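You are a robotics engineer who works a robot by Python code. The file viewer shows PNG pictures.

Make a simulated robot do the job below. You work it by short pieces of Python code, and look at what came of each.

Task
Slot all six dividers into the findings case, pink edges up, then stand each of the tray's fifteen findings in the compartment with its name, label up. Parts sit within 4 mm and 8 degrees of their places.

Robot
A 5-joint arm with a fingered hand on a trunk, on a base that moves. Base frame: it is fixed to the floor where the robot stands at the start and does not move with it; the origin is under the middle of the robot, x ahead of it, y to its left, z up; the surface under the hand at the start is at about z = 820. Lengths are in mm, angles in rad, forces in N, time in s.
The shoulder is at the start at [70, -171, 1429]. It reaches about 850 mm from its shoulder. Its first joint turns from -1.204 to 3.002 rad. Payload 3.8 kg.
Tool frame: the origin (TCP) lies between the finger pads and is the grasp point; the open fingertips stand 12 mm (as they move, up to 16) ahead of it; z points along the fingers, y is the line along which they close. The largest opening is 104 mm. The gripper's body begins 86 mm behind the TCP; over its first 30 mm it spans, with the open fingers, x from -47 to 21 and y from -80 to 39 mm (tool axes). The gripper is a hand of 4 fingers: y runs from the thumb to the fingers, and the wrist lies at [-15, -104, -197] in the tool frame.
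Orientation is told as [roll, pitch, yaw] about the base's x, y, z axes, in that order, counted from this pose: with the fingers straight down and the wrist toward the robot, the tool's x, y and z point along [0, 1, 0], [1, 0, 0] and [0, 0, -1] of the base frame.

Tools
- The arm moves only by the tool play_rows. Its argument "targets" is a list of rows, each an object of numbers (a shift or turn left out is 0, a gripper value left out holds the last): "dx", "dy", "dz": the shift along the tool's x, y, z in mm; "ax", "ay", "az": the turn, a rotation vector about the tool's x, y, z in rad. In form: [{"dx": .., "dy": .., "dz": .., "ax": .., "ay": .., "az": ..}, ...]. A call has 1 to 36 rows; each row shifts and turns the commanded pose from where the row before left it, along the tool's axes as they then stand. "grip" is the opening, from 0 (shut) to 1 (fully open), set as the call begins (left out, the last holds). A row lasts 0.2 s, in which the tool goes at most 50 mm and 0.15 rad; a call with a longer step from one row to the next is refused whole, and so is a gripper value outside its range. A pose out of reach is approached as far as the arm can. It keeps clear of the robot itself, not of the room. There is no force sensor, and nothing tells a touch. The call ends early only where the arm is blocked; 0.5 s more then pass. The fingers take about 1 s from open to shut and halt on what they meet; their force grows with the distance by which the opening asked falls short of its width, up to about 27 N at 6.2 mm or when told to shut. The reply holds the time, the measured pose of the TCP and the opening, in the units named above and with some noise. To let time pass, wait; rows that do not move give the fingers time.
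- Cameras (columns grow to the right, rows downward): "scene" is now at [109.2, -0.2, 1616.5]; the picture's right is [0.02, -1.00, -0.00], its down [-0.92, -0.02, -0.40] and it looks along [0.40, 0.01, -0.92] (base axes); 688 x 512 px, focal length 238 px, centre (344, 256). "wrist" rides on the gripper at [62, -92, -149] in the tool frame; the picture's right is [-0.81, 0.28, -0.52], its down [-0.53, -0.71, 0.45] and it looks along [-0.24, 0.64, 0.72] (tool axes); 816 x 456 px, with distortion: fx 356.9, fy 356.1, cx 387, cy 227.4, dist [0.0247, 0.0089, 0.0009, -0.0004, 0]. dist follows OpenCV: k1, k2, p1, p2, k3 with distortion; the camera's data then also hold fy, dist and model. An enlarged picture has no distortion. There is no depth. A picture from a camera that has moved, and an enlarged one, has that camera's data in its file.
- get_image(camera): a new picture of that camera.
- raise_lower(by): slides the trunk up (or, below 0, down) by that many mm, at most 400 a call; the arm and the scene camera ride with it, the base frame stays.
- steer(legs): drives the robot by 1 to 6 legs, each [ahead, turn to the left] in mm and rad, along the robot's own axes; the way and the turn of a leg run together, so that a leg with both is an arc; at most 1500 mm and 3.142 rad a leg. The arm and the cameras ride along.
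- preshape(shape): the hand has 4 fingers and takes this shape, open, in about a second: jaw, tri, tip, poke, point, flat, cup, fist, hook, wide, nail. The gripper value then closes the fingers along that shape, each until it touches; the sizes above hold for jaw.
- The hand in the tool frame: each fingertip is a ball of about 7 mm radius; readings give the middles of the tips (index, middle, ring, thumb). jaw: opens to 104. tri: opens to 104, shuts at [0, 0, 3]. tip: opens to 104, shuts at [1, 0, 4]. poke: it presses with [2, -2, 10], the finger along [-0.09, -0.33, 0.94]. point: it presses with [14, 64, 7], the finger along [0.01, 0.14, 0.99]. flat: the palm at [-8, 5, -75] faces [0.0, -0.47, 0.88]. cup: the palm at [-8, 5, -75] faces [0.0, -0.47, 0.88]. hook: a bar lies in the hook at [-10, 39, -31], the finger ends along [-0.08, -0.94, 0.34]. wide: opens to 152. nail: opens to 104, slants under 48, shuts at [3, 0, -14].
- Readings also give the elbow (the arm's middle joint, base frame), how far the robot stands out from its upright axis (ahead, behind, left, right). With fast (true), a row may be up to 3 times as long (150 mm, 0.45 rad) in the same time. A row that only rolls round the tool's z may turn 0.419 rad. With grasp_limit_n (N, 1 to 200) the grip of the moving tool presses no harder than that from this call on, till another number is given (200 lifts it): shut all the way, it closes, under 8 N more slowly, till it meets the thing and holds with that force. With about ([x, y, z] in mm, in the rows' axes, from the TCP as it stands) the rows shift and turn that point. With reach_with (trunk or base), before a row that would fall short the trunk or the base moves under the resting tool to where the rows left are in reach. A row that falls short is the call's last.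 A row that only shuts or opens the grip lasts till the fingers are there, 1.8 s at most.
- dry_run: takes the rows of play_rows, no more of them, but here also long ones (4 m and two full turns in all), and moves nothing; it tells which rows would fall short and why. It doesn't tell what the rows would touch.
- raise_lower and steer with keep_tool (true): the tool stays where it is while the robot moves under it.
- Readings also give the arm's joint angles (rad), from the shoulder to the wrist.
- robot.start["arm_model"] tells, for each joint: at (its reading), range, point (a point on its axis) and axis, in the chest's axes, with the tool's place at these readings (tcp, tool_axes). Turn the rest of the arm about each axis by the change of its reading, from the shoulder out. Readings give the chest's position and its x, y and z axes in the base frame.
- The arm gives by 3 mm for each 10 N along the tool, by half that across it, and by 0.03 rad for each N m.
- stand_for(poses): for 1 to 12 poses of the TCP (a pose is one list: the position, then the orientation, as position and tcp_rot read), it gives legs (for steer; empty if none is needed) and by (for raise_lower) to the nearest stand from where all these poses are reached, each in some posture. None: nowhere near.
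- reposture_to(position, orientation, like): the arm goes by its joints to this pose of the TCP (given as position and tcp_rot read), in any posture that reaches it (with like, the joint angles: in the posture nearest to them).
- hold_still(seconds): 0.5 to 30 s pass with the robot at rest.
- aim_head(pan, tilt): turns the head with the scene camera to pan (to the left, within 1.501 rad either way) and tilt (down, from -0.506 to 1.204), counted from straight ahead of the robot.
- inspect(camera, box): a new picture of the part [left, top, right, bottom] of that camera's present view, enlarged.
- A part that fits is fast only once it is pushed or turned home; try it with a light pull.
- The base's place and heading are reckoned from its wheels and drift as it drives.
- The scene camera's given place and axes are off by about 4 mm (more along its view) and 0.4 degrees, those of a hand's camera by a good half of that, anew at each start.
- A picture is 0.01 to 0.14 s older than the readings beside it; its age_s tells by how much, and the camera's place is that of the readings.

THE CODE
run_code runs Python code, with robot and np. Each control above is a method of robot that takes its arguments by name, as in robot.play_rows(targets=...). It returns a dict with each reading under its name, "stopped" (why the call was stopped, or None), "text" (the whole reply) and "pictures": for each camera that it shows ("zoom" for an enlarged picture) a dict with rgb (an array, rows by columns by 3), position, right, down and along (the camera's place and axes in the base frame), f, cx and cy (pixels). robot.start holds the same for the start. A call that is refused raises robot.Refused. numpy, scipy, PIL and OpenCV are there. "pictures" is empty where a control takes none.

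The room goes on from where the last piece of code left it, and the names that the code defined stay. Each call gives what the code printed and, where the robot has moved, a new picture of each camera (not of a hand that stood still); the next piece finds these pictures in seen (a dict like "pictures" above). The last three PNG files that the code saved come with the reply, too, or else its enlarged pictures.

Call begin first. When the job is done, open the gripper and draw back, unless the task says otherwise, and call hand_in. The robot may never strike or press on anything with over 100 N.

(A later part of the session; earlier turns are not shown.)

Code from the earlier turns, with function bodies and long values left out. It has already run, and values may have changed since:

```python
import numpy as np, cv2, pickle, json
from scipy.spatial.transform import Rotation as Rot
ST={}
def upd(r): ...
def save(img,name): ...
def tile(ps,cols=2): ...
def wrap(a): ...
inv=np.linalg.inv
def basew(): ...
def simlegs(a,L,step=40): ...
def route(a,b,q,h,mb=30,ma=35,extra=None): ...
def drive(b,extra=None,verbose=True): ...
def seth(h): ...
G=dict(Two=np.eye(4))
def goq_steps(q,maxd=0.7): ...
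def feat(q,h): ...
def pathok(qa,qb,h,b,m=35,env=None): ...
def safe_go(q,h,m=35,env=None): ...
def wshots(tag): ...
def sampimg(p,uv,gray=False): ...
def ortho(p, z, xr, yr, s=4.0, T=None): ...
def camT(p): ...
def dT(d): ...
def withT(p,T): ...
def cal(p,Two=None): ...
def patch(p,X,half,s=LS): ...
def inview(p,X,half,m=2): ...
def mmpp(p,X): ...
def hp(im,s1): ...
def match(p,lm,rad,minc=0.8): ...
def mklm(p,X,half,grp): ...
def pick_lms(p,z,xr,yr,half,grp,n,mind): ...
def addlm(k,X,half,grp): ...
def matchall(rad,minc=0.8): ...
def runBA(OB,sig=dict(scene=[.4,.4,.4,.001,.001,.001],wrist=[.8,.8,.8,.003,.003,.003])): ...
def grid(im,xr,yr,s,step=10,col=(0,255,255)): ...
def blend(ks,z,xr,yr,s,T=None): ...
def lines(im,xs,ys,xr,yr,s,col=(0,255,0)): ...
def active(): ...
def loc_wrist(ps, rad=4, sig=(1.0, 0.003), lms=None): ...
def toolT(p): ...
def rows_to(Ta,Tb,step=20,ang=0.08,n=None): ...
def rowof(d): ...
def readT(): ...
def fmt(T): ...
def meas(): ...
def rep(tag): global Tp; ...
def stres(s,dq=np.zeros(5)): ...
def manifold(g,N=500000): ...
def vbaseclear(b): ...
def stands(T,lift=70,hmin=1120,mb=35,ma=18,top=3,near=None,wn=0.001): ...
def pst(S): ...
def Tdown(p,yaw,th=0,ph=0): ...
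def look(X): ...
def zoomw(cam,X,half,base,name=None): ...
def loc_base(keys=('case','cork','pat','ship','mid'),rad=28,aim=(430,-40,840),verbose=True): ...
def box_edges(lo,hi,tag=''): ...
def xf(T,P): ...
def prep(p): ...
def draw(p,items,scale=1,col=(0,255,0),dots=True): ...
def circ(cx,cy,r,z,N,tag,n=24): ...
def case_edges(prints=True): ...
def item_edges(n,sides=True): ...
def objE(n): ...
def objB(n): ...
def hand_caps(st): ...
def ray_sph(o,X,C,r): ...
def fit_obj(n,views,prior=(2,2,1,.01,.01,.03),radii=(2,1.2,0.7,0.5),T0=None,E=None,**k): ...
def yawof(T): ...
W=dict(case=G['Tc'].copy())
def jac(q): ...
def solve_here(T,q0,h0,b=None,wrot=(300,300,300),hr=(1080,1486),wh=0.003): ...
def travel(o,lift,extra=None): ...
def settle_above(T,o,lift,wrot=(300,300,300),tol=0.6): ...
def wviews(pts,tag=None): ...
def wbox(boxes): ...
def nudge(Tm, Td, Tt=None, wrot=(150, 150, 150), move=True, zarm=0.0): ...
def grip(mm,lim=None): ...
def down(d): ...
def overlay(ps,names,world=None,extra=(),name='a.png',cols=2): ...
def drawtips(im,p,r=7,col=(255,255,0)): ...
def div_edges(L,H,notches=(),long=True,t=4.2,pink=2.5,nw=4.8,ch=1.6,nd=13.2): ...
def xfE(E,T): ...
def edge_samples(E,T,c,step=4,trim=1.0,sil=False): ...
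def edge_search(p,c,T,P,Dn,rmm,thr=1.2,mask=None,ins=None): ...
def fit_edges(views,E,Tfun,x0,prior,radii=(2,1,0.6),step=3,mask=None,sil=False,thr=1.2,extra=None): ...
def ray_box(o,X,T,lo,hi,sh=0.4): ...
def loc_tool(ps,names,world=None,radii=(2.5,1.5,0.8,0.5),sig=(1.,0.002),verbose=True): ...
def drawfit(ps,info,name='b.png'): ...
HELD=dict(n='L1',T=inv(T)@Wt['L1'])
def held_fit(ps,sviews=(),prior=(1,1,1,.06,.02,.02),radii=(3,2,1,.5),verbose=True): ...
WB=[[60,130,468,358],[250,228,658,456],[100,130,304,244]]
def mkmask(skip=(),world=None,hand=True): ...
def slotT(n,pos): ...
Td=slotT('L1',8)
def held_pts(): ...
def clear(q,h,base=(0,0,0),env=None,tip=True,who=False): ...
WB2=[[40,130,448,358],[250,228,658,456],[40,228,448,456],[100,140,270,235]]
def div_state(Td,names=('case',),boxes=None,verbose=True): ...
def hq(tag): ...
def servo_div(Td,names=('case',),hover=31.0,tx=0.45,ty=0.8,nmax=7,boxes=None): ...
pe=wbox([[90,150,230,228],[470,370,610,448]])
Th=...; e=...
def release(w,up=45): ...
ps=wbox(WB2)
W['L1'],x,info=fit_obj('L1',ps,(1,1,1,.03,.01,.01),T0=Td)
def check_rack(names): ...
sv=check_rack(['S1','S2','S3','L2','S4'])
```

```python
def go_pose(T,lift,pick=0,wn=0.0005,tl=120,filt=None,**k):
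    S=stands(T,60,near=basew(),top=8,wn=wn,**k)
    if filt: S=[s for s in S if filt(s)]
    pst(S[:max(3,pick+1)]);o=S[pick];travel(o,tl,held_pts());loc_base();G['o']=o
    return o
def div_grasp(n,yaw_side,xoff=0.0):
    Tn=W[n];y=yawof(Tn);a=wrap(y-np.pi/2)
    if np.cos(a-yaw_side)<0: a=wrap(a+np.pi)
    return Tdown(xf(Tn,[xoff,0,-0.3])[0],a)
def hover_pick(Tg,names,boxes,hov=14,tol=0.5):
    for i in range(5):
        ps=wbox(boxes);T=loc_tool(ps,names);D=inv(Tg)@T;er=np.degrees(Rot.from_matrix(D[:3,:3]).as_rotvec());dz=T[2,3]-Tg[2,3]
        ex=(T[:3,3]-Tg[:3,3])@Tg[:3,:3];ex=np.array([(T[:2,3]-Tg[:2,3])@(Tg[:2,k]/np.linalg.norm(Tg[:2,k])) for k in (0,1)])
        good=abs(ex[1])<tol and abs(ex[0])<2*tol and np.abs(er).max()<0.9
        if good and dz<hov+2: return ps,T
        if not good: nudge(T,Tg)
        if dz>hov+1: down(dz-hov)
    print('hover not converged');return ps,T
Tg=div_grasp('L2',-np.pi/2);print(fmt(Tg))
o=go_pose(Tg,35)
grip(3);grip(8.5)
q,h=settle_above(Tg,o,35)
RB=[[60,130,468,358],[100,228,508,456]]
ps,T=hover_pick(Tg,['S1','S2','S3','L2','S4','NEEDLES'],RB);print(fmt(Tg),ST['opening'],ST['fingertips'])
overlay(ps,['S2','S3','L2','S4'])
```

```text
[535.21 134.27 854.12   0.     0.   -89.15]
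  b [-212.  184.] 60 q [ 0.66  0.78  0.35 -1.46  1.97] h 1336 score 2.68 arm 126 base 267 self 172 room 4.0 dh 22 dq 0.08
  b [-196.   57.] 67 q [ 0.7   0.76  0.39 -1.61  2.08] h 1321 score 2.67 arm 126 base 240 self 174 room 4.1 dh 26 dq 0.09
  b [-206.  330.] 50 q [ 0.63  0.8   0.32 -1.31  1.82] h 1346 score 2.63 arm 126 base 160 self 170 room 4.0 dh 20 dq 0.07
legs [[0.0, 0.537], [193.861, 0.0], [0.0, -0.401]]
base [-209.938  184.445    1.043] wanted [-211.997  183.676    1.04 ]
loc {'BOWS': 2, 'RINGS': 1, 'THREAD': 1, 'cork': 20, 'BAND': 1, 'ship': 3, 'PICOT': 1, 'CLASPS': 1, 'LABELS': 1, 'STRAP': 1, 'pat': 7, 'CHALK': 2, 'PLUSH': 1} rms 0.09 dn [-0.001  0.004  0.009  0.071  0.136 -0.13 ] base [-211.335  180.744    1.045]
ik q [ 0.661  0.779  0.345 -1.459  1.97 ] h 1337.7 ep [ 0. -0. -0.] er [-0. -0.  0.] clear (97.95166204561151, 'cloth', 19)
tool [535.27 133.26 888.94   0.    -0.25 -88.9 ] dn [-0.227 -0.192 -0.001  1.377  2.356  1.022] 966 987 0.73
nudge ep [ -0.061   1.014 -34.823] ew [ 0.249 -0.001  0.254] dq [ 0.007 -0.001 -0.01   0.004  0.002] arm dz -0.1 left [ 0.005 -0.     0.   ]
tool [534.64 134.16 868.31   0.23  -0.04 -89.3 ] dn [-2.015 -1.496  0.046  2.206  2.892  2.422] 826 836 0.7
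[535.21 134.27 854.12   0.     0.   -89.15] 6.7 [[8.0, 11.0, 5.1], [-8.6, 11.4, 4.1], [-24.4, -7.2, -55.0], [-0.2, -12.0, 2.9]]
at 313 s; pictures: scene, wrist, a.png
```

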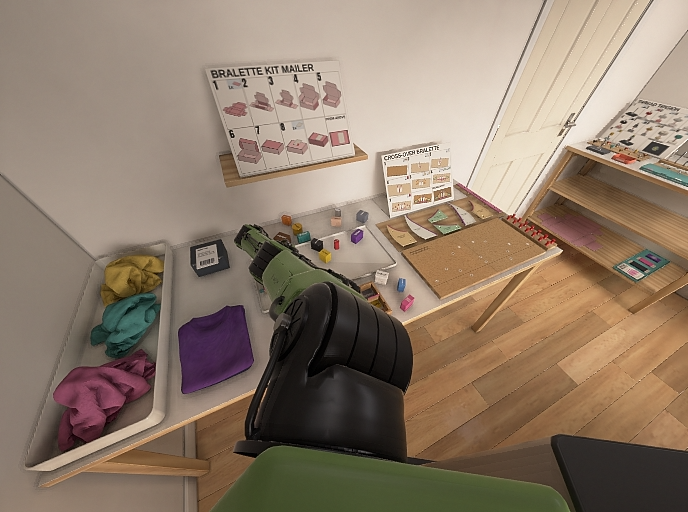

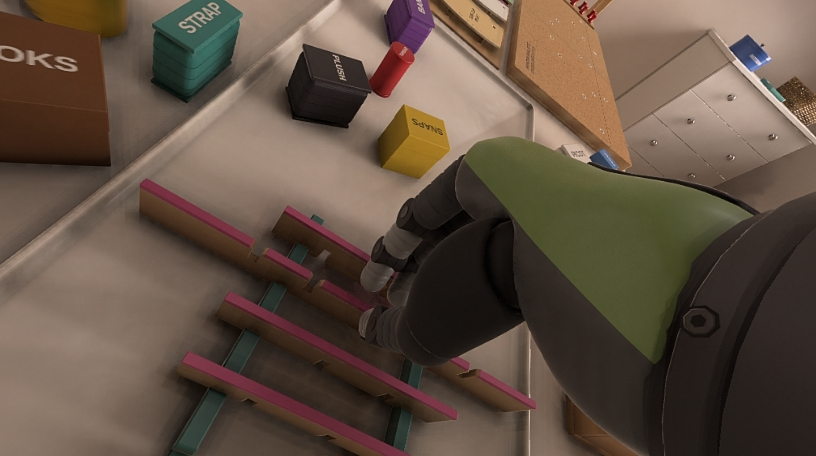

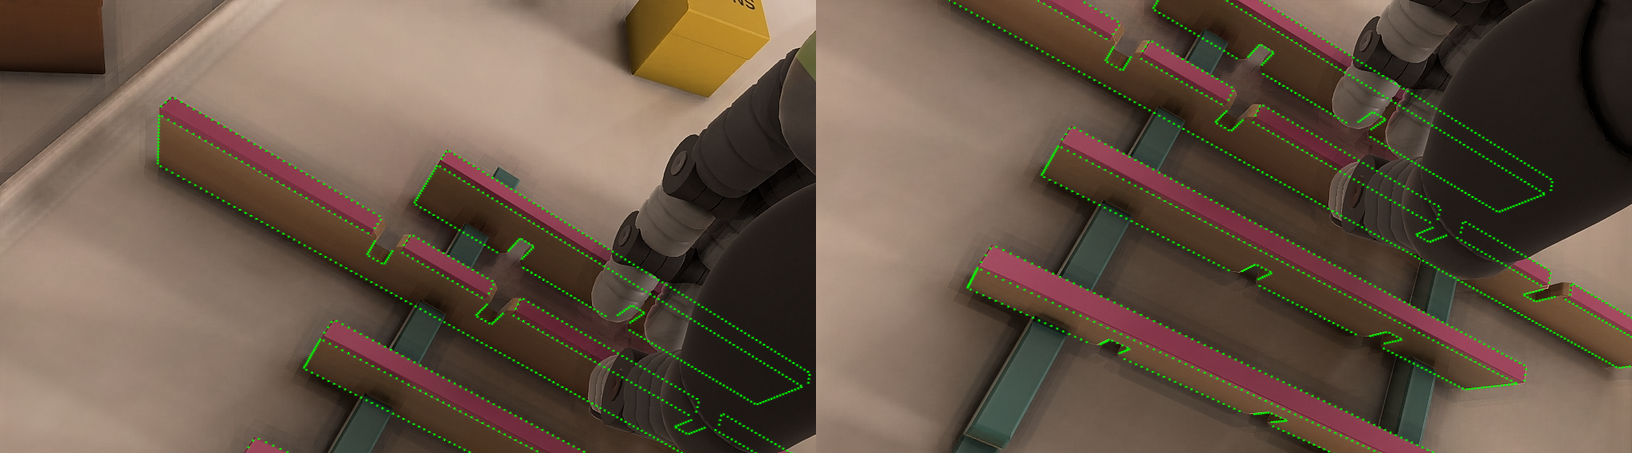

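```python
def take_div(n,T,Tg,others,force=15,boxes=None):
    boxes=boxes or RB
    down(T[2,3]-Tg[2,3]);ps=wbox(boxes);T=loc_tool(ps,others+[n]);print('at depth',(inv(Tg)@T)[:3,3])
    for m in others:
        Tn,x,info=fit_obj(m,ps,(1,1,.3,.08,.005,.01),radii=(3,2,1,.5))
        if info['n']>30 and np.abs(x[:3]).max()>0.6: print('  neighbour',m,x[:3],np.degrees(x[3:]))
    grip(0,force);upd(robot.hold_still(seconds=0.5));print('opening',ST['opening'],ST['fingertips'])
    HELD.update(n=n,T=inv(T)@W.pop(n));down(-18);ps=wbox(WB);held_fit(ps);down(-80);ps=wbox(WB);Th=held_fit(ps)
    return ps,Th
ps,Th=take_div('L2',T,Tg,['S2','S3','S4'])
overlay(ps[:2],[],extra=[(objE('L2'),Th)])
```

```text
tool [535.13 133.76 855.75   0.33  -0.07 -89.26] dn [-0.666 -0.099  0.38   2.932 -0.172  3.218] 755 758 0.75
at depth [-0.08   0.505 -1.633]
  neighbour S4 [-0.812 -0.082  0.096] [-0.01   0.059  0.014]
opening 0.2 [[8.7, 5.8, 3.4], [-8.0, 6.7, 3.0], [-25.0, -5.5, -64.2], [0.3, -7.7, 3.2]]
held [-0.176 -0.841  0.254] rot [ 0.931 -0.07  -0.545] moved [-0.252  0.332  1.078] [ 1.029 -0.218  0.435] 386 388 0.71 sd [0.039 0.061 0.108]
held [-0.142 -0.972  0.064] rot [ 1.117 -0.205 -0.446] moved [0.035 0.134 0.188] [ 0.186  0.133 -0.1  ] 388 389 0.65 sd [0.041 0.058 0.094]
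at 318 s; pictures: scene, wrist, a.png
```

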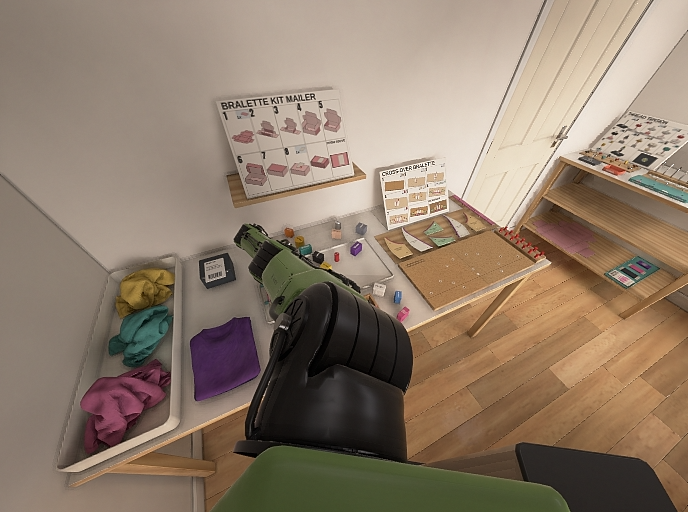

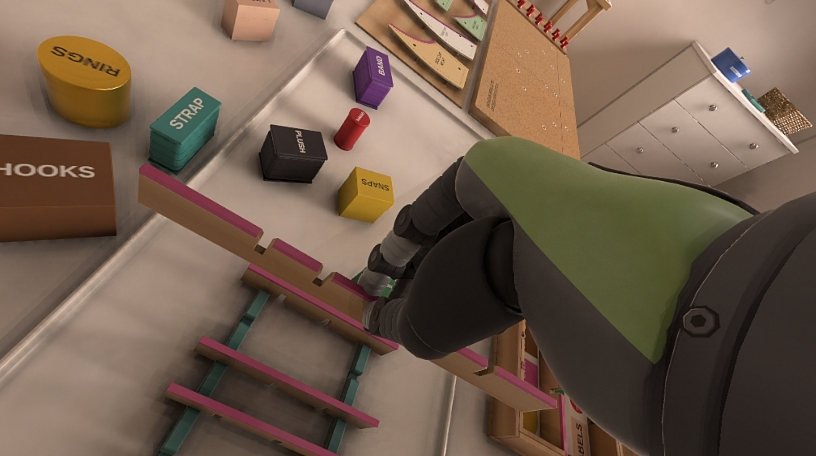

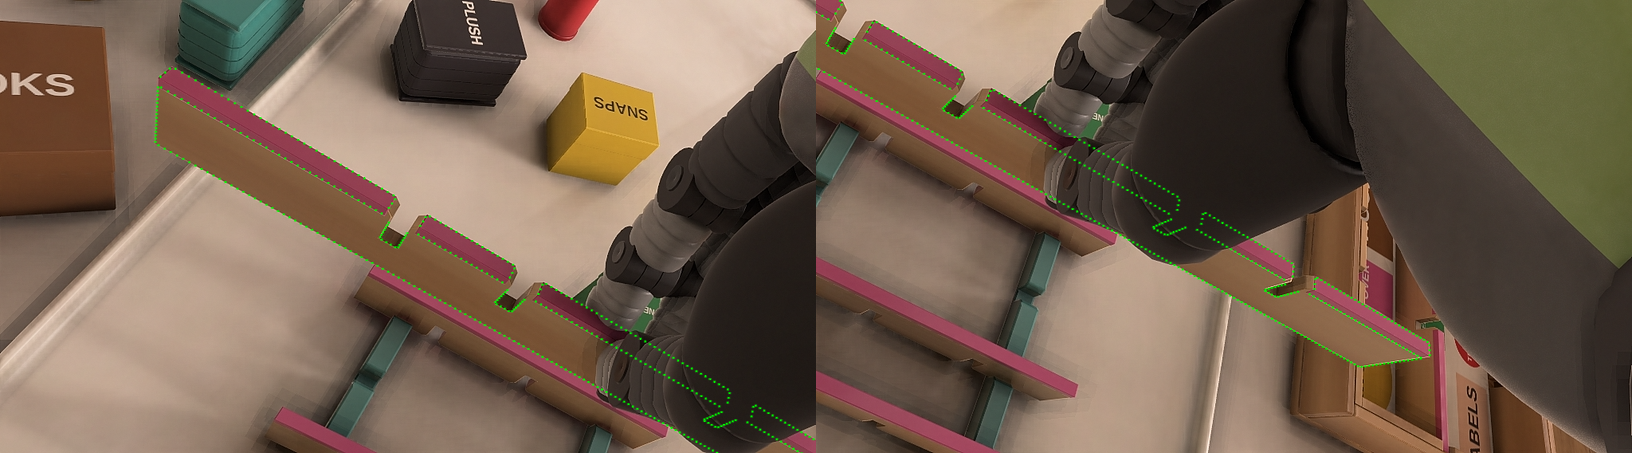

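```python
Td=slotT('L2',-32);Tp=Td@inv(HELD['T']);print(fmt(Tp))
o=go_pose(Tp,40,tl=140,filt=lambda s:s['q'][1]<1.1 and s['q'][2]>1.5)
ps=wbox(WB);held_fit(ps);Tp=Td@inv(HELD['T'])
q,h=settle_above(Tp,o,42)
ps,T,Th,e=servo_div(Td,('case','L1'))
overlay(ps,['case'],extra=[(objE('L2'),Th,(0,255,255))])
```

```text
[246.24  -8.07 854.48   0.21  -1.26   0.42]
  b [-293.  -34.] 59 q [-0.57  0.83  1.94 -1.17  1.56] h 1365 score 2.78 arm 132 base 354 self 91 room 5.4 dh 11 dq 0.06
  b [-257.   39.] 44 q [-0.54  0.76  2.11 -1.2   1.3 ] h 1333 score 2.77 arm 132 base 347 self 84 room 6.3 dh 13 dq 0.07
  b [-251. -111.] 72 q [-0.68  0.88  2.1  -1.39  1.83] h 1342 score 2.74 arm 132 base 292 self 94 room 7.4 dh 11 dq 0.06
legs [[0.0, 0.159], [-229.503, 0.0], [0.0, -0.173]]
base [-298.016  -36.941    1.02 ] wanted [-293.232  -34.087    1.031]
loc {'BOWS': 2, 'RINGS': 1, 'THREAD': 1, 'PLUSH': 1, 'cork': 6, 'SNAPS': 1, 'BAND': 1, 'ship': 3, 'CLASPS': 1, 'LABELS': 1, 'SLIDERS': 1, 'STRAP': 1, 'pat': 7, 'NEEDLES': 1, 'floor': 11, 'HOOKS': 1} rms 0.13 dn [-0.    -0.02  -0.056  0.015  0.057 -0.058] base [-294.661  -31.547    1.019]
held [-0.034 -0.645  0.214] rot [ 1.524 -0.366 -0.525] moved [ 0.105 -0.331 -0.144] [0.408 0.16  0.079] 391 391 0.64 sd [0.039 0.062 0.098]
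ik q [-0.57   0.835  1.953 -1.173  1.559] h 1360.0 ep [ 0. -0.  0.] er [ 0.  0. -0.] clear (238.6423689318624, 'cork', 7)
ERR +end [-0.443 -0.773 41.995] -end [-0.442 -1.492 42.347] top [-0.405 -1.166 42.171] rot [0.073 0.083 0.169]
nudge ep [ -1.037   0.425 -42.174] ew [-0.073 -0.083 -0.169] dq [-0.003  0.003  0.008 -0.007  0.007] arm dz 1.8 left [-0.043 -0.    -0.   ]
ERR +end [-0.083 -0.051 30.136] -end [-0.082  0.539 30.232] top [-0.073  0.131 30.184] rot [ 0.25   0.022 -0.139]
at 335 s; pictures: scene, wrist, a.png
```

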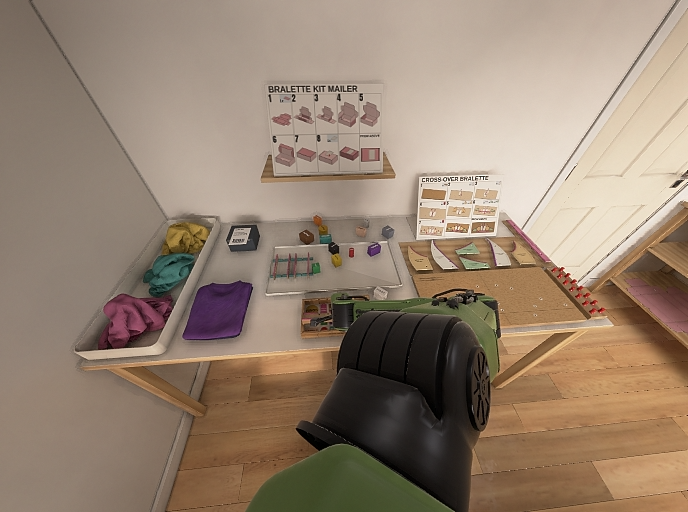

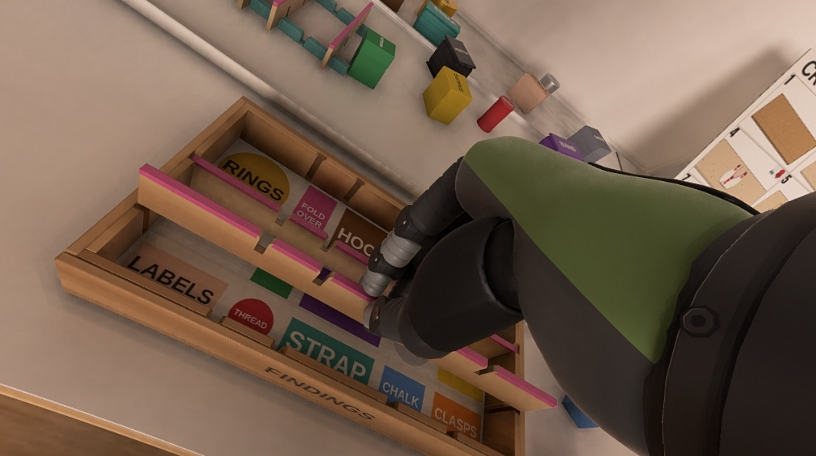

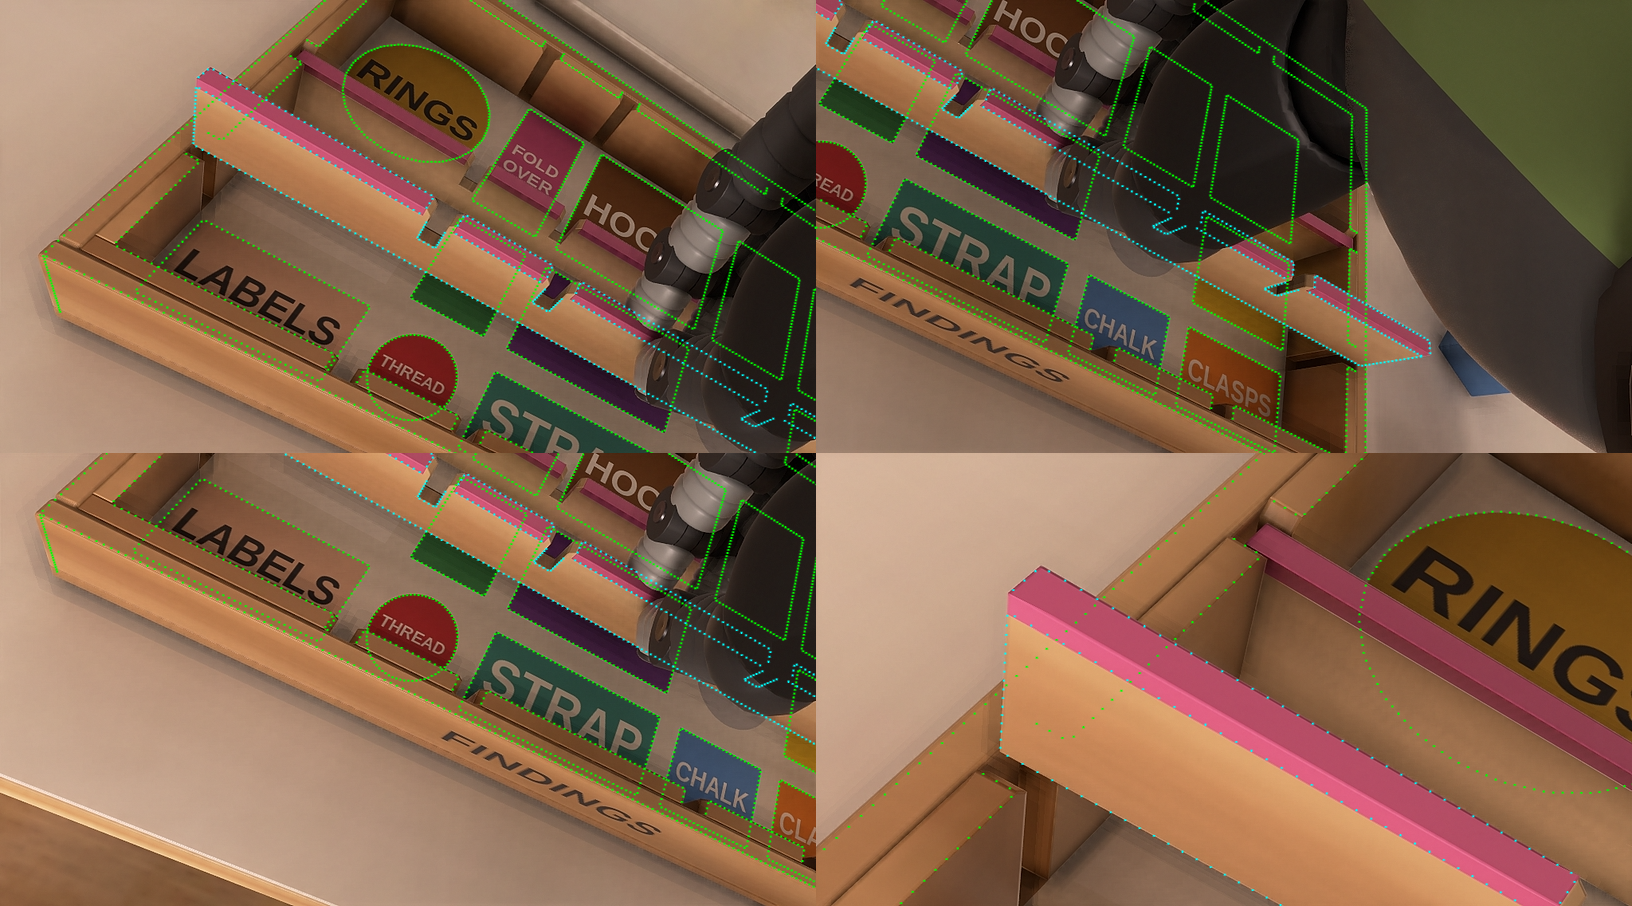

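```python
def insert_div(Td,names,e,levels=(24,12,2,-0.6),boxes=None):
    for z in levels:
        down(e[:2,2].mean()-z);ps,T,Th,e=div_state(Td,names,boxes,verbose=False)
        if e[:2,2].max()>max(z,0)+2.0: print('HELD UP at',z);return False,ps,T,Th,e
    return True,ps,T,Th,e
ok,ps,T,Th,e=insert_div(Td,('case','L1'),e)
if ok:
    W['L2']=Th;release(11)
    ps=wbox(WB2);T=loc_tool(ps,['case'])
    for n,pos in (('L1',8),('L2',-32)):
        W[n],x,info=fit_obj(n,ps,(1,1,1,.03,.01,.01),T0=slotT(n,pos));print(n,'vs slot',x[:3],np.degrees(x[3:]),info['n'])
    down(-100);sv=check_rack(['S1','S2','S3','S4'])
save(ps[0],'a.png')
```

```text
ERR +end [ 0.204  0.306 24.991] -end [ 0.207 -0.529 24.205] top [ 0.122 -0.234 24.598] rot [ 0.268 -0.184  0.196]
ERR +end [ 0.746  0.245 11.958] -end [ 0.748 -0.362 11.43 ] top [ 0.691 -0.017 11.694] rot [-0.09  -0.124  0.142]
ERR +end [0.382 0.349 2.717] -end [ 0.383 -0.187  1.958] top [ 0.302 -0.2    2.336] rot [ 0.619 -0.178  0.127]
ERR +end [ 0.273 -0.065  0.647] -end [ 0.278 -0.806 -0.798] top [ 0.122 -0.406 -0.076] rot [-0.066 -0.339  0.174]
tool [246.01  -8.24 898.11   0.4   -1.6    0.16] dn [-0.193 -1.787  0.35  -2.686  0.599 -1.106] 1179 1189 0.59
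L1 vs slot [-0.451  0.123 -0.393] [-0.556 -0.196  0.064] 403
L2 vs slot [ 0.118 -0.066  0.202] [-0.405 -0.186  0.07 ] 470
loc {'BOWS': 2, 'RINGS': 2, 'THREAD': 1, 'PLUSH': 2, 'cork': 7, 'SNAPS': 2, 'BAND': 1, 'ship': 6, 'CLASPS': 1, 'LABELS': 1, 'SLIDERS': 1, 'STRAP': 2, 'pat': 7, 'NEEDLES': 2, 'floor': 6, 'HOOKS': 2} rms 0.15 dn [ 0.002 -0.098 -0.303  0.488  0.087 -0.079] base [-295.102  -30.513    1.019]
S1 [533.562 246.454 854.552] [-0.228  0.019  0.874] 377 390
S2 [534.058 190.206 854.815] [   0.135    0.002 -179.115] 626 642
S3 [534.812 162.27  854.473] [0.006 0.013 0.875] 622 660
S4 [536.19  105.97  854.454] [   0.105    0.046 -179.154] 188 188
at 341 s; pictures: scene, wrist, a.png
```

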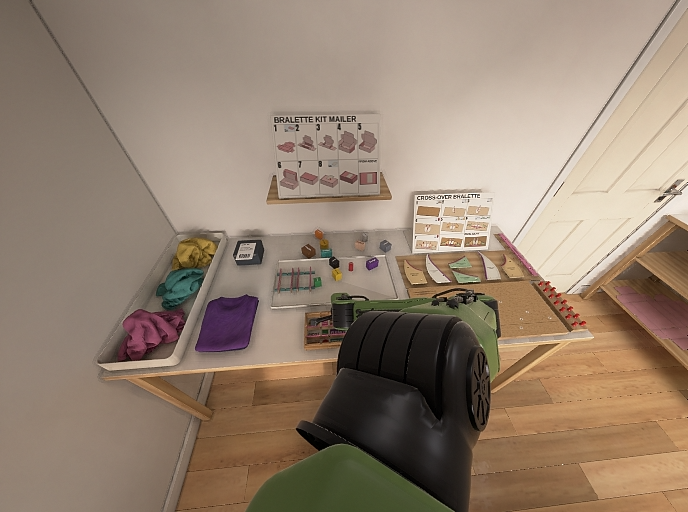

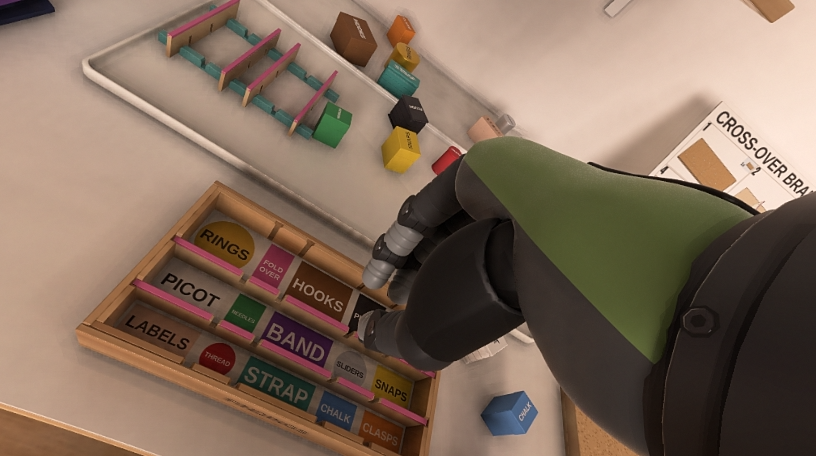

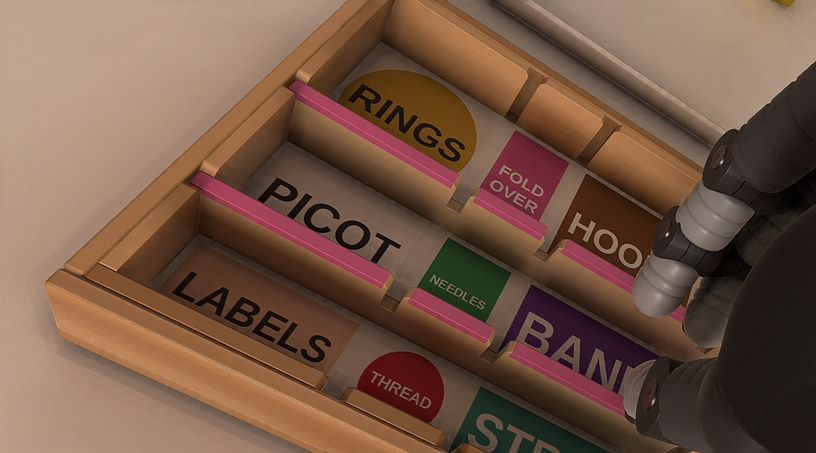

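```python
Tg=div_grasp('S1',np.pi/2,-12);Tg[2,3]-=1.5;print(fmt(Tg))
o=go_pose(Tg,35)
grip(12)
q,h=settle_above(Tg,o,35)
ps,T=hover_pick(Tg,['S1','S2','S3','S4'],RB);print(fmt(Tg),ST['opening'],ST['fingertips'])
WBS=[[180,190,520,380],[240,220,400,310],[370,290,530,380]]
WB=WBS
ps,Th=take_div('S1',T,Tg,['S2','S3'])
overlay(ps,[],extra=[(objE('S1'),Th)])
```

```text
[521.56 246.27 852.76   0.     0.    90.87]
  b [-118.   56.] 71 q [-0.93  1.7   1.36  0.42  1.42] h 1259 score 2.82 arm 114 base 156 self 165 room 15.3 dh 11 dq 0.04
  b [-75. 158.] 60 q [-0.95  1.69  1.55  0.33  1.26] h 1278 score 2.81 arm 113 base 128 self 165 room 15.3 dh 10 dq 0.04
  b [-133.  -37.] 84 q [-0.93  1.59  1.16  0.48  1.5 ] h 1265 score 2.79 arm 114 base 158 self 158 room 13.8 dh 12 dq 0.04
legs [[0.0, -0.56], [197.365, 0.0], [0.0, 0.784]]
base [-111.617   62.62     1.238] wanted [-118.354   56.03     1.243]
loc {'ship': 3, 'pat': 6, 'cork': 18} rms 0.06 dn [-0.001  0.009  0.031  0.022  0.044 -0.035] base [-113.566   58.826    1.235]
ik q [-0.929  1.695  1.382  0.399  1.414] h 1260.6 ep [ 0. -0. -0.] er [-0.  0. -0.] clear (21.727777623785123, 'cloth', 18)
tool [523.02 246.58 886.83   0.16   0.15  90.86] dn [ 0.97  -0.445 -1.466 -2.21   0.725  1.142] 274 302 0.62
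nudge ep [ -1.456  -0.313 -34.077] ew [-0.152 -0.157 -0.018] dq [ 0.002 -0.006  0.007 -0.008 -0.007] arm dz -1.4 left [-0.001 -0.002  0.001]
tool [521.72 245.52 864.68   0.18   0.06  90.88] dn [ 0.097 -1.152  1.374 -1.244 -0.006 -0.195] 271 291 0.63
nudge ep [ -0.154   0.745 -11.919] ew [-0.06  -0.18   0.002] dq [ 0.001 -0.     0.003 -0.006 -0.002] arm dz -0.0 left [-0.    -0.001  0.001]
tool [520.24 245.98 865.35  -0.33  -0.21  90.92] dn [ 2.009 -0.163 -0.351 -0.996  1.993  0.375] 259 275 0.6
nudge ep [  1.327   0.289 -12.59 ] ew [0.212 0.33  0.043] dq [-0.003  0.008 -0.008  0.011  0.011] arm dz 1.6 left [ 0.001  0.003 -0.001]
tool [522.21 246.59 864.93  -0.29  -0.1   90.92] dn [ 0.995 -0.388  0.58  -1.516  0.216  0.89 ] 268 286 0.65
[521.56 246.27 852.76   0.     0.    90.87] 11.4 [[7.7, 12.7, 4.2], [-8.0, 13.5, 4.4], [-24.5, -6.2, -55.4], [0.0, -14.7, 3.6]]
tool [522.81 246.83 853.52  -0.28  -0.02  90.96] dn [ 0.205 -0.666  0.581 -2.548 -0.363 -0.029] 279 290 0.63
at depth [-1.258  0.542 -0.761]
opening 0.0 [[8.9, 5.9, 3.9], [-9.2, 6.9, 3.5], [-25.1, -5.3, -63.8], [-0.1, -7.1, 3.4]]
held [-10.816  -0.339  -2.287] rot [ 2.322  0.752 -1.413] moved [0.063 0.213 1.304] [-2.074  0.451  1.497] 168 170 0.73 sd [0.08  0.22  0.365]
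held [-11.13    0.231  -1.5  ] rot [ 2.45   1.316 -1.874] moved [ 0.338  0.592 -0.759] [-0.125  0.557  0.472] 163 165 0.61 sd [0.082 0.226 0.351]
at 365 s; pictures: scene, wrist, a.png
```

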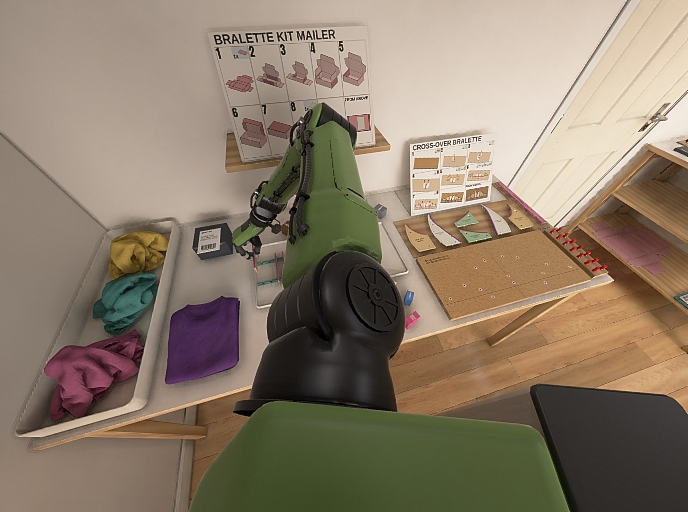

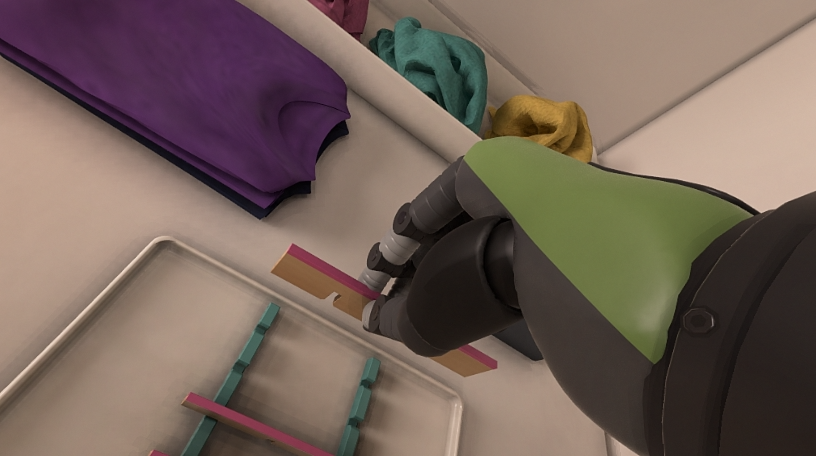

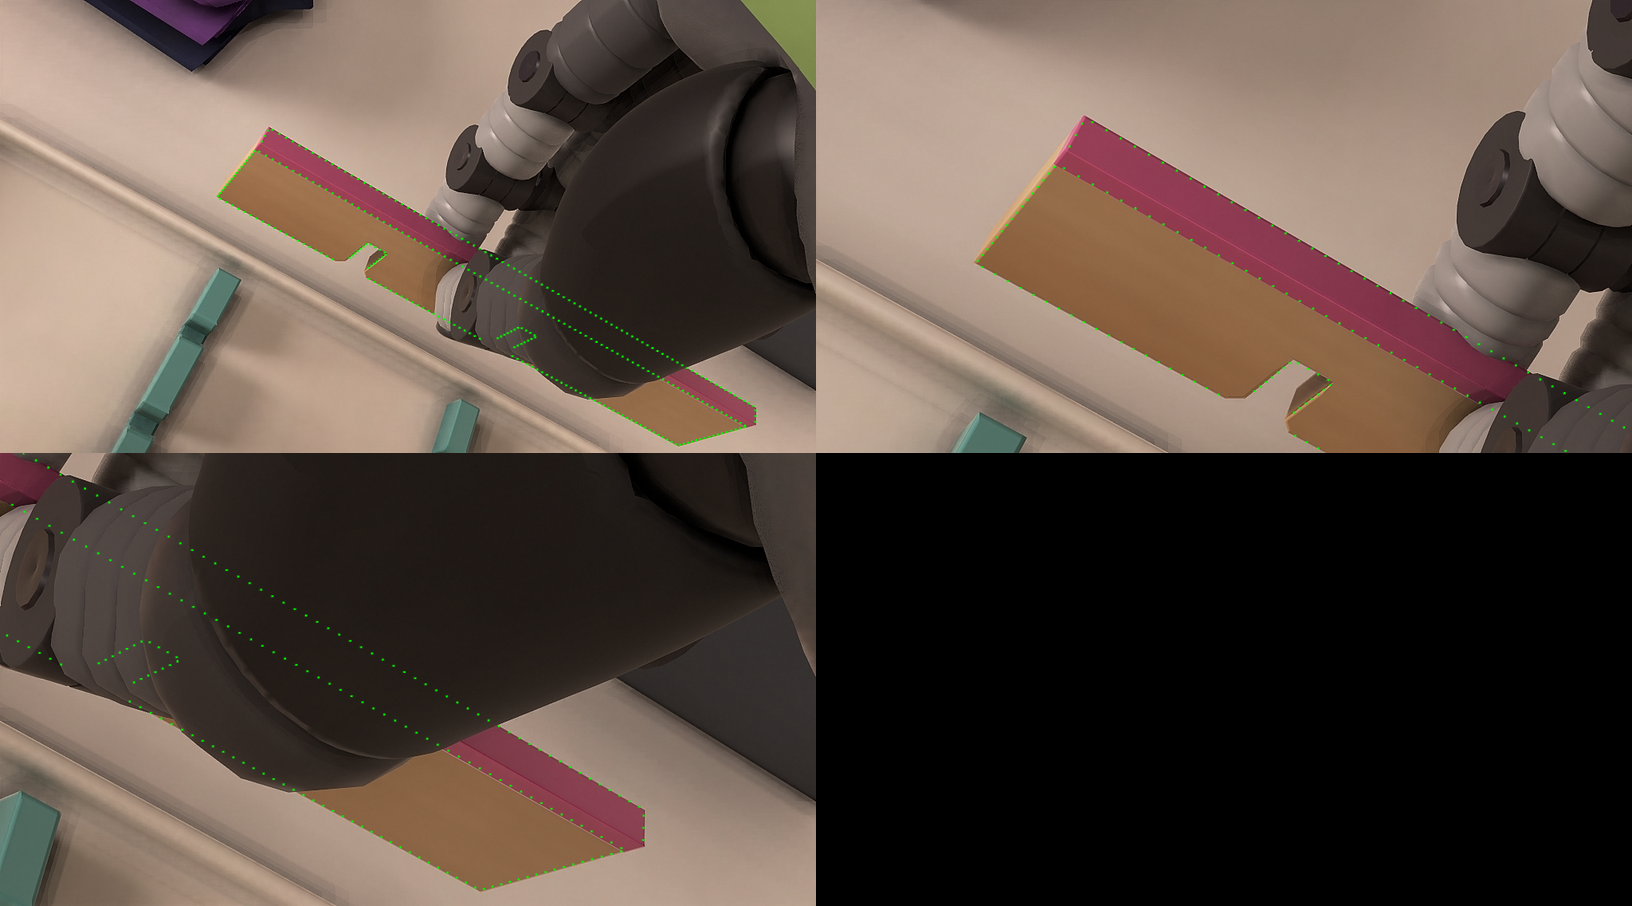

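```python
WB2=[[40,130,448,358],[250,228,658,456],[40,228,448,456],[240,220,400,310],[400,310,540,388]]
def place_div_hover(pos,names):
    n=HELD['n'];Td=slotT(n,pos);Tp=Td@inv(HELD['T']);print(fmt(Tp))
    o=go_pose(Tp,40,tl=130)
    ps=wbox(WB);held_fit(ps);Tp=Td@inv(HELD['T'])
    q,h=settle_above(Tp,o,42)
    return (Td,)+servo_div(Td,names,ty=0.6)
INC=['case','L1','L2']
Td,ps,T,Th,e=place_div_hover(-73.1,INC)
overlay(ps[:4],INC,extra=[(objE('S1'),Th,(0,255,255))])
```

```text
[267.29 -80.79 852.69  -1.42  -2.47  89.03]
  b [-225.  -30.] 65 q [-1.05  1.09  1.47  0.38  0.73] h 1404 score 2.90 arm 121 base 275 self 112 room 4.1 dh 5 dq 0.04
  b [-269.  112.] 69 q [-1.05  0.96  0.86  0.96  0.66] h 1397 score 2.87 arm 121 base 309 self 97 room 4.2 dh 7 dq 0.05
  b [-146. -135.] 69 q [-1.03  1.    1.84 -0.04  0.71] h 1393 score 2.86 arm 121 base 191 self 102 room 4.1 dh 8 dq 0.04
legs [[0.0, -1.5], [-349.421, 0.0], [0.0, 0.865]]
base [-460.508  146.686    0.611] wanted [-450.   150.     0.6]
legs [[-300.0, 0.0], [0.0, -1.273], [447.821, 0.0], [0.0, 1.794]]
base [-356.856 -305.25     1.094] wanted [-225.461  -29.824    1.132]
loc {'BOWS': 2, 'RINGS': 1, 'THREAD': 1, 'PLUSH': 1, 'cork': 6, 'SNAPS': 1, 'BAND': 2, 'ship': 1, 'PICOT': 1, 'LABELS': 1, 'SLIDERS': 1, 'STRAP': 1, 'pat': 6, 'NEEDLES': 2, 'floor': 19, 'HOOKS': 2} rms 0.14 dn [ 0.    -0.035 -0.087 -0.011  0.116 -0.132] base [-358.026 -293.007    1.096]
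held [-12.694   0.445  -1.183] rot [ 2.356  0.963 -3.31 ] moved [ 1.577  0.175 -0.272] [ 0.072 -0.385  1.429] 158 164 0.59 sd [0.084 0.22  0.356]
ik q [-0.828  1.927  1.572  0.272  1.587] h 1189.4 ep [-0.005 -0.001  0.002] er [-0. -0. -0.] clear (160.174708603394, 'cork', 11)
ERR +end [ 0.885 -2.457 46.822] -end [ 0.896 -2.18  45.119] top [ 0.55  -2.443 45.968] rot [ 0.277 -0.751 -0.12 ]
nudge ep [ -0.814   2.304 -45.973] ew [-0.277  0.751  0.12 ] dq [-0.001  0.014 -0.008  0.019  0.02 ] arm dz 3.1 left [-0.019  0.012  0.   ]
ERR +end [-0.547 -0.101 32.318] -end [-0.545 -0.03  33.002] top [-0.41  -0.099 32.66 ] rot [ 0.073  0.301 -0.031]
nudge ep [  0.625   0.073 -32.659] ew [-0.073 -0.301  0.031] dq [-0.001  0.001  0.001 -0.005 -0.003] arm dz -0.3 left [ 0.    -0.003 -0.   ]
ERR +end [-0.288 -0.978 30.735] -end [-0.287 -0.48  30.698] top [-0.294 -0.562 30.716] rot [-0.368 -0.015 -0.22 ]
nudge ep [  0.351   0.733 -30.716] ew [0.368 0.015 0.22 ] dq [ 0.006 -0.004 -0.002  0.007 -0.005] arm dz 1.7 left [0.008 0.002 0.   ]
ERR +end [-0.252 -1.146 30.507] -end [-0.235  0.739 31.397] top [-0.056  0.458 30.943] rot [-1.46   0.403 -0.826]
nudge ep [  0.316   0.207 -30.951] ew [ 1.46  -0.403  0.826] dq [ 0.02  -0.027  0.003  0.008 -0.035] arm dz 2.2 left [ 0.044 -0.005  0.001]
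ERR +end [-0.279 -1.418 30.869] -end [-0.262  0.036 32.39 ] top [ 0.033 -0.702 31.628] rot [ 0.022  0.67  -0.641]
nudge ep [  0.337   0.694 -31.629] ew [-0.022 -0.67   0.641] dq [ 0.001  0.001  0.003 -0.005 -0.015] arm dz 0.2 left [ 0.006 -0.005  0.   ]
ERR +end [-0.278 -1.236 30.508] -end [-0.275 -0.542 31.028] top [-0.169 -0.3   30.761] rot [-1.298  0.233 -0.303]
nudge ep [  0.338   0.893 -30.767] ew [ 1.298 -0.233  0.303] dq [ 0.018 -0.022  0.003  0.004 -0.022] arm dz 2.3 left [ 0.033 -0.004  0.   ]
ERR +end [ 0.334  1.895 32.256] -end [ 0.345  0.292 31.677] top [ 0.23   0.639 31.963] rot [ 1.    -0.249  0.709]
nudge ep [ -0.245  -1.099 -31.968] ew [-1.     0.249 -0.709] dq [-0.014  0.015  0.    -0.011  0.022] arm dz -2.6 left [-0.027  0.001 -0.001]
Traceback (most recent call last):
  File "code61", line 10, in <module>
    Td,ps,T,Th,e=place_div_hover(-73.1,INC)
                 ~~~~~~~~~~~~~~~^^^^^^^^^^^
  File "code61", line 8, in place_div_hover
    return (Td,)+servo_div(Td,names,ty=0.6)
                 ~~~~~~~~~^^^^^^^^^^^^^^^^^
  File "code52", line 11, in servo_div
    raise RuntimeError('servo did not converge')
RuntimeError: servo did not converge
at 406 s; pictures: scene, wrist, 738_zoom.png, 739_zoom.png, 740_zoom.png
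```

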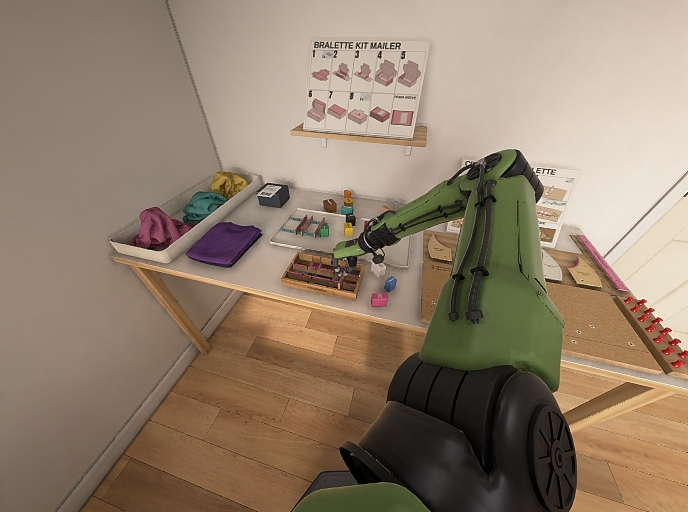

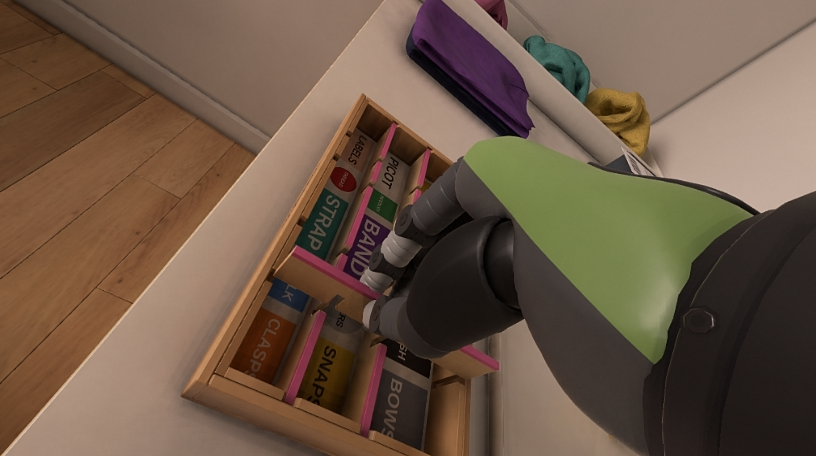

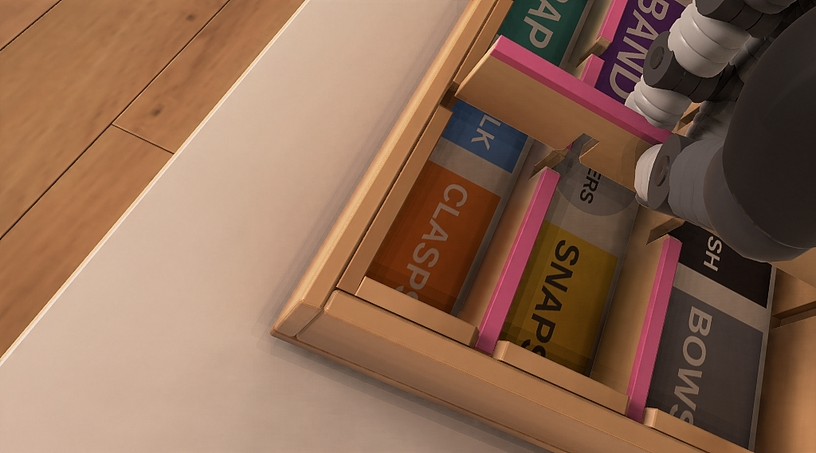

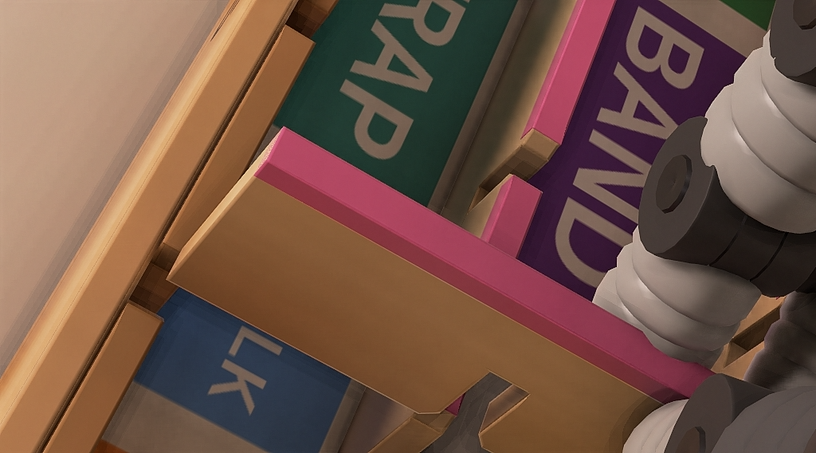

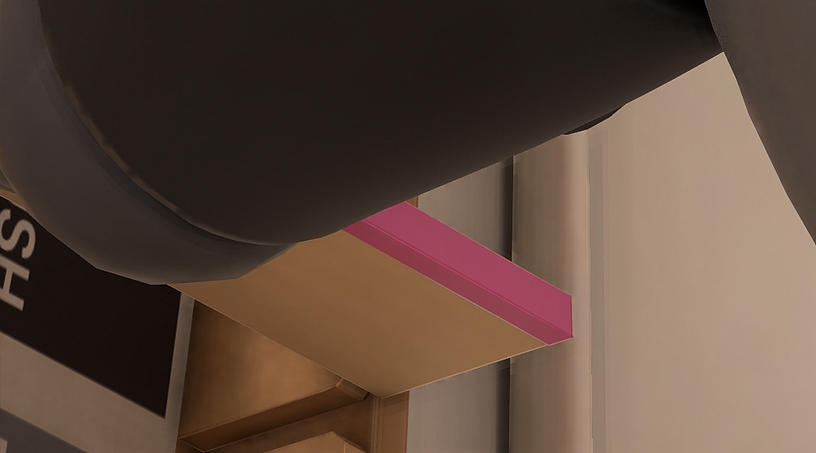

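```python
src=open('/workdir/lib5.py').read().replace("[a[:2]+s1*ua,b[:2]+s2*ub],b[2])","[a[:2]+s1*ua,b[:2]+s2*ub,b[:2]],b[2])")
open('/workdir/lib5.py','w').write(src);exec(src)
for i in range(3):
    ps,T,Th,e=div_state(Td,INC,verbose=(i==0));print('   ',HELD['T'][:3,3],np.degrees(Rot.from_matrix(HELD['T'][:3,:3]@np.round(HELD['T'][:3,:3]).T).as_rotvec()))
drawfit(ps,G['hinfo'],'a.png')
for i in range(4):
    upd(robot.play_rows(targets=[{}]));ps,T,Th,e=div_state(Td,INC,verbose=False);print('  row ',HELD['T'][:3,3],np.degrees(Rot.from_matrix(HELD['T'][:3,:3]@np.round(HELD['T'][:3,:3]).T).as_rotvec()),ST['opening'])
```

```text
tool [266.53 -78.23 880.46  -1.81  -4.22  88.71] dn [ 0.052 -0.915  0.26  -3.051  2.343  4.873] 1473 1486 0.66
held [-12.116  -2.307  -5.816] rot [ 3.866  1.512 -1.92 ] moved [ 0.49  -0.117  0.079] [-0.013  0.013 -0.303] 309 319 0.55 sd [0.066 0.199 0.288]
ERR +end [-138.738  -97.19    32.257] -end [-8.04  32.807 31.744] top [-73.534 -32.088  32.   ] rot [  0.073  -0.43  -90.307]
    [-12.116  -2.307  -5.816] [ 3.866  1.512 -1.92 ]
ERR +end [-138.754  -97.196   32.285] -end [-8.034 32.801 31.726] top [-73.539 -32.085  32.005] rot [  0.056  -0.445 -90.316]
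    [-12.113  -2.313  -5.832] [ 3.869  1.493 -1.911]
ERR +end [-138.759  -97.192   32.299] -end [-8.045 32.805 31.744] top [-73.549 -32.081  32.021] rot [  0.062  -0.448 -90.314]
    [-12.113  -2.319  -5.838] [ 3.862  1.496 -1.914]
ERR +end [-138.696  -97.24    32.216] -end [-8.051 32.758 31.811] top [-73.471 -32.16   32.013] rot [  0.03   -0.311 -90.284]
  row  [-12.101  -2.308  -5.926] [ 3.951  1.586 -1.962] 0.2
ERR +end [-138.717  -97.293   32.281] -end [-8.031 32.704 31.743] top [-73.442 -32.187  32.011] rot [ -0.068  -0.305 -90.302]
  row  [-12.211  -2.294  -5.983] [ 4.012  1.523 -1.952] 0.3
ERR +end [-138.724  -97.297   32.319] -end [-8.033 32.7   31.757] top [-73.435 -32.185  32.037] rot [ -0.097  -0.293 -90.304]
  row  [-12.208  -2.294  -5.997] [ 4.034  1.511 -1.954] 0.3
ERR +end [-138.726  -97.303   32.307] -end [-8.016 32.694 31.729] top [-73.419 -32.189  32.018] rot [ -0.117  -0.285 -90.313]
  row  [-12.208  -2.292  -5.989] [ 4.053  1.503 -1.947] 0.3
at 407 s; pictures: scene, wrist, a.png
```

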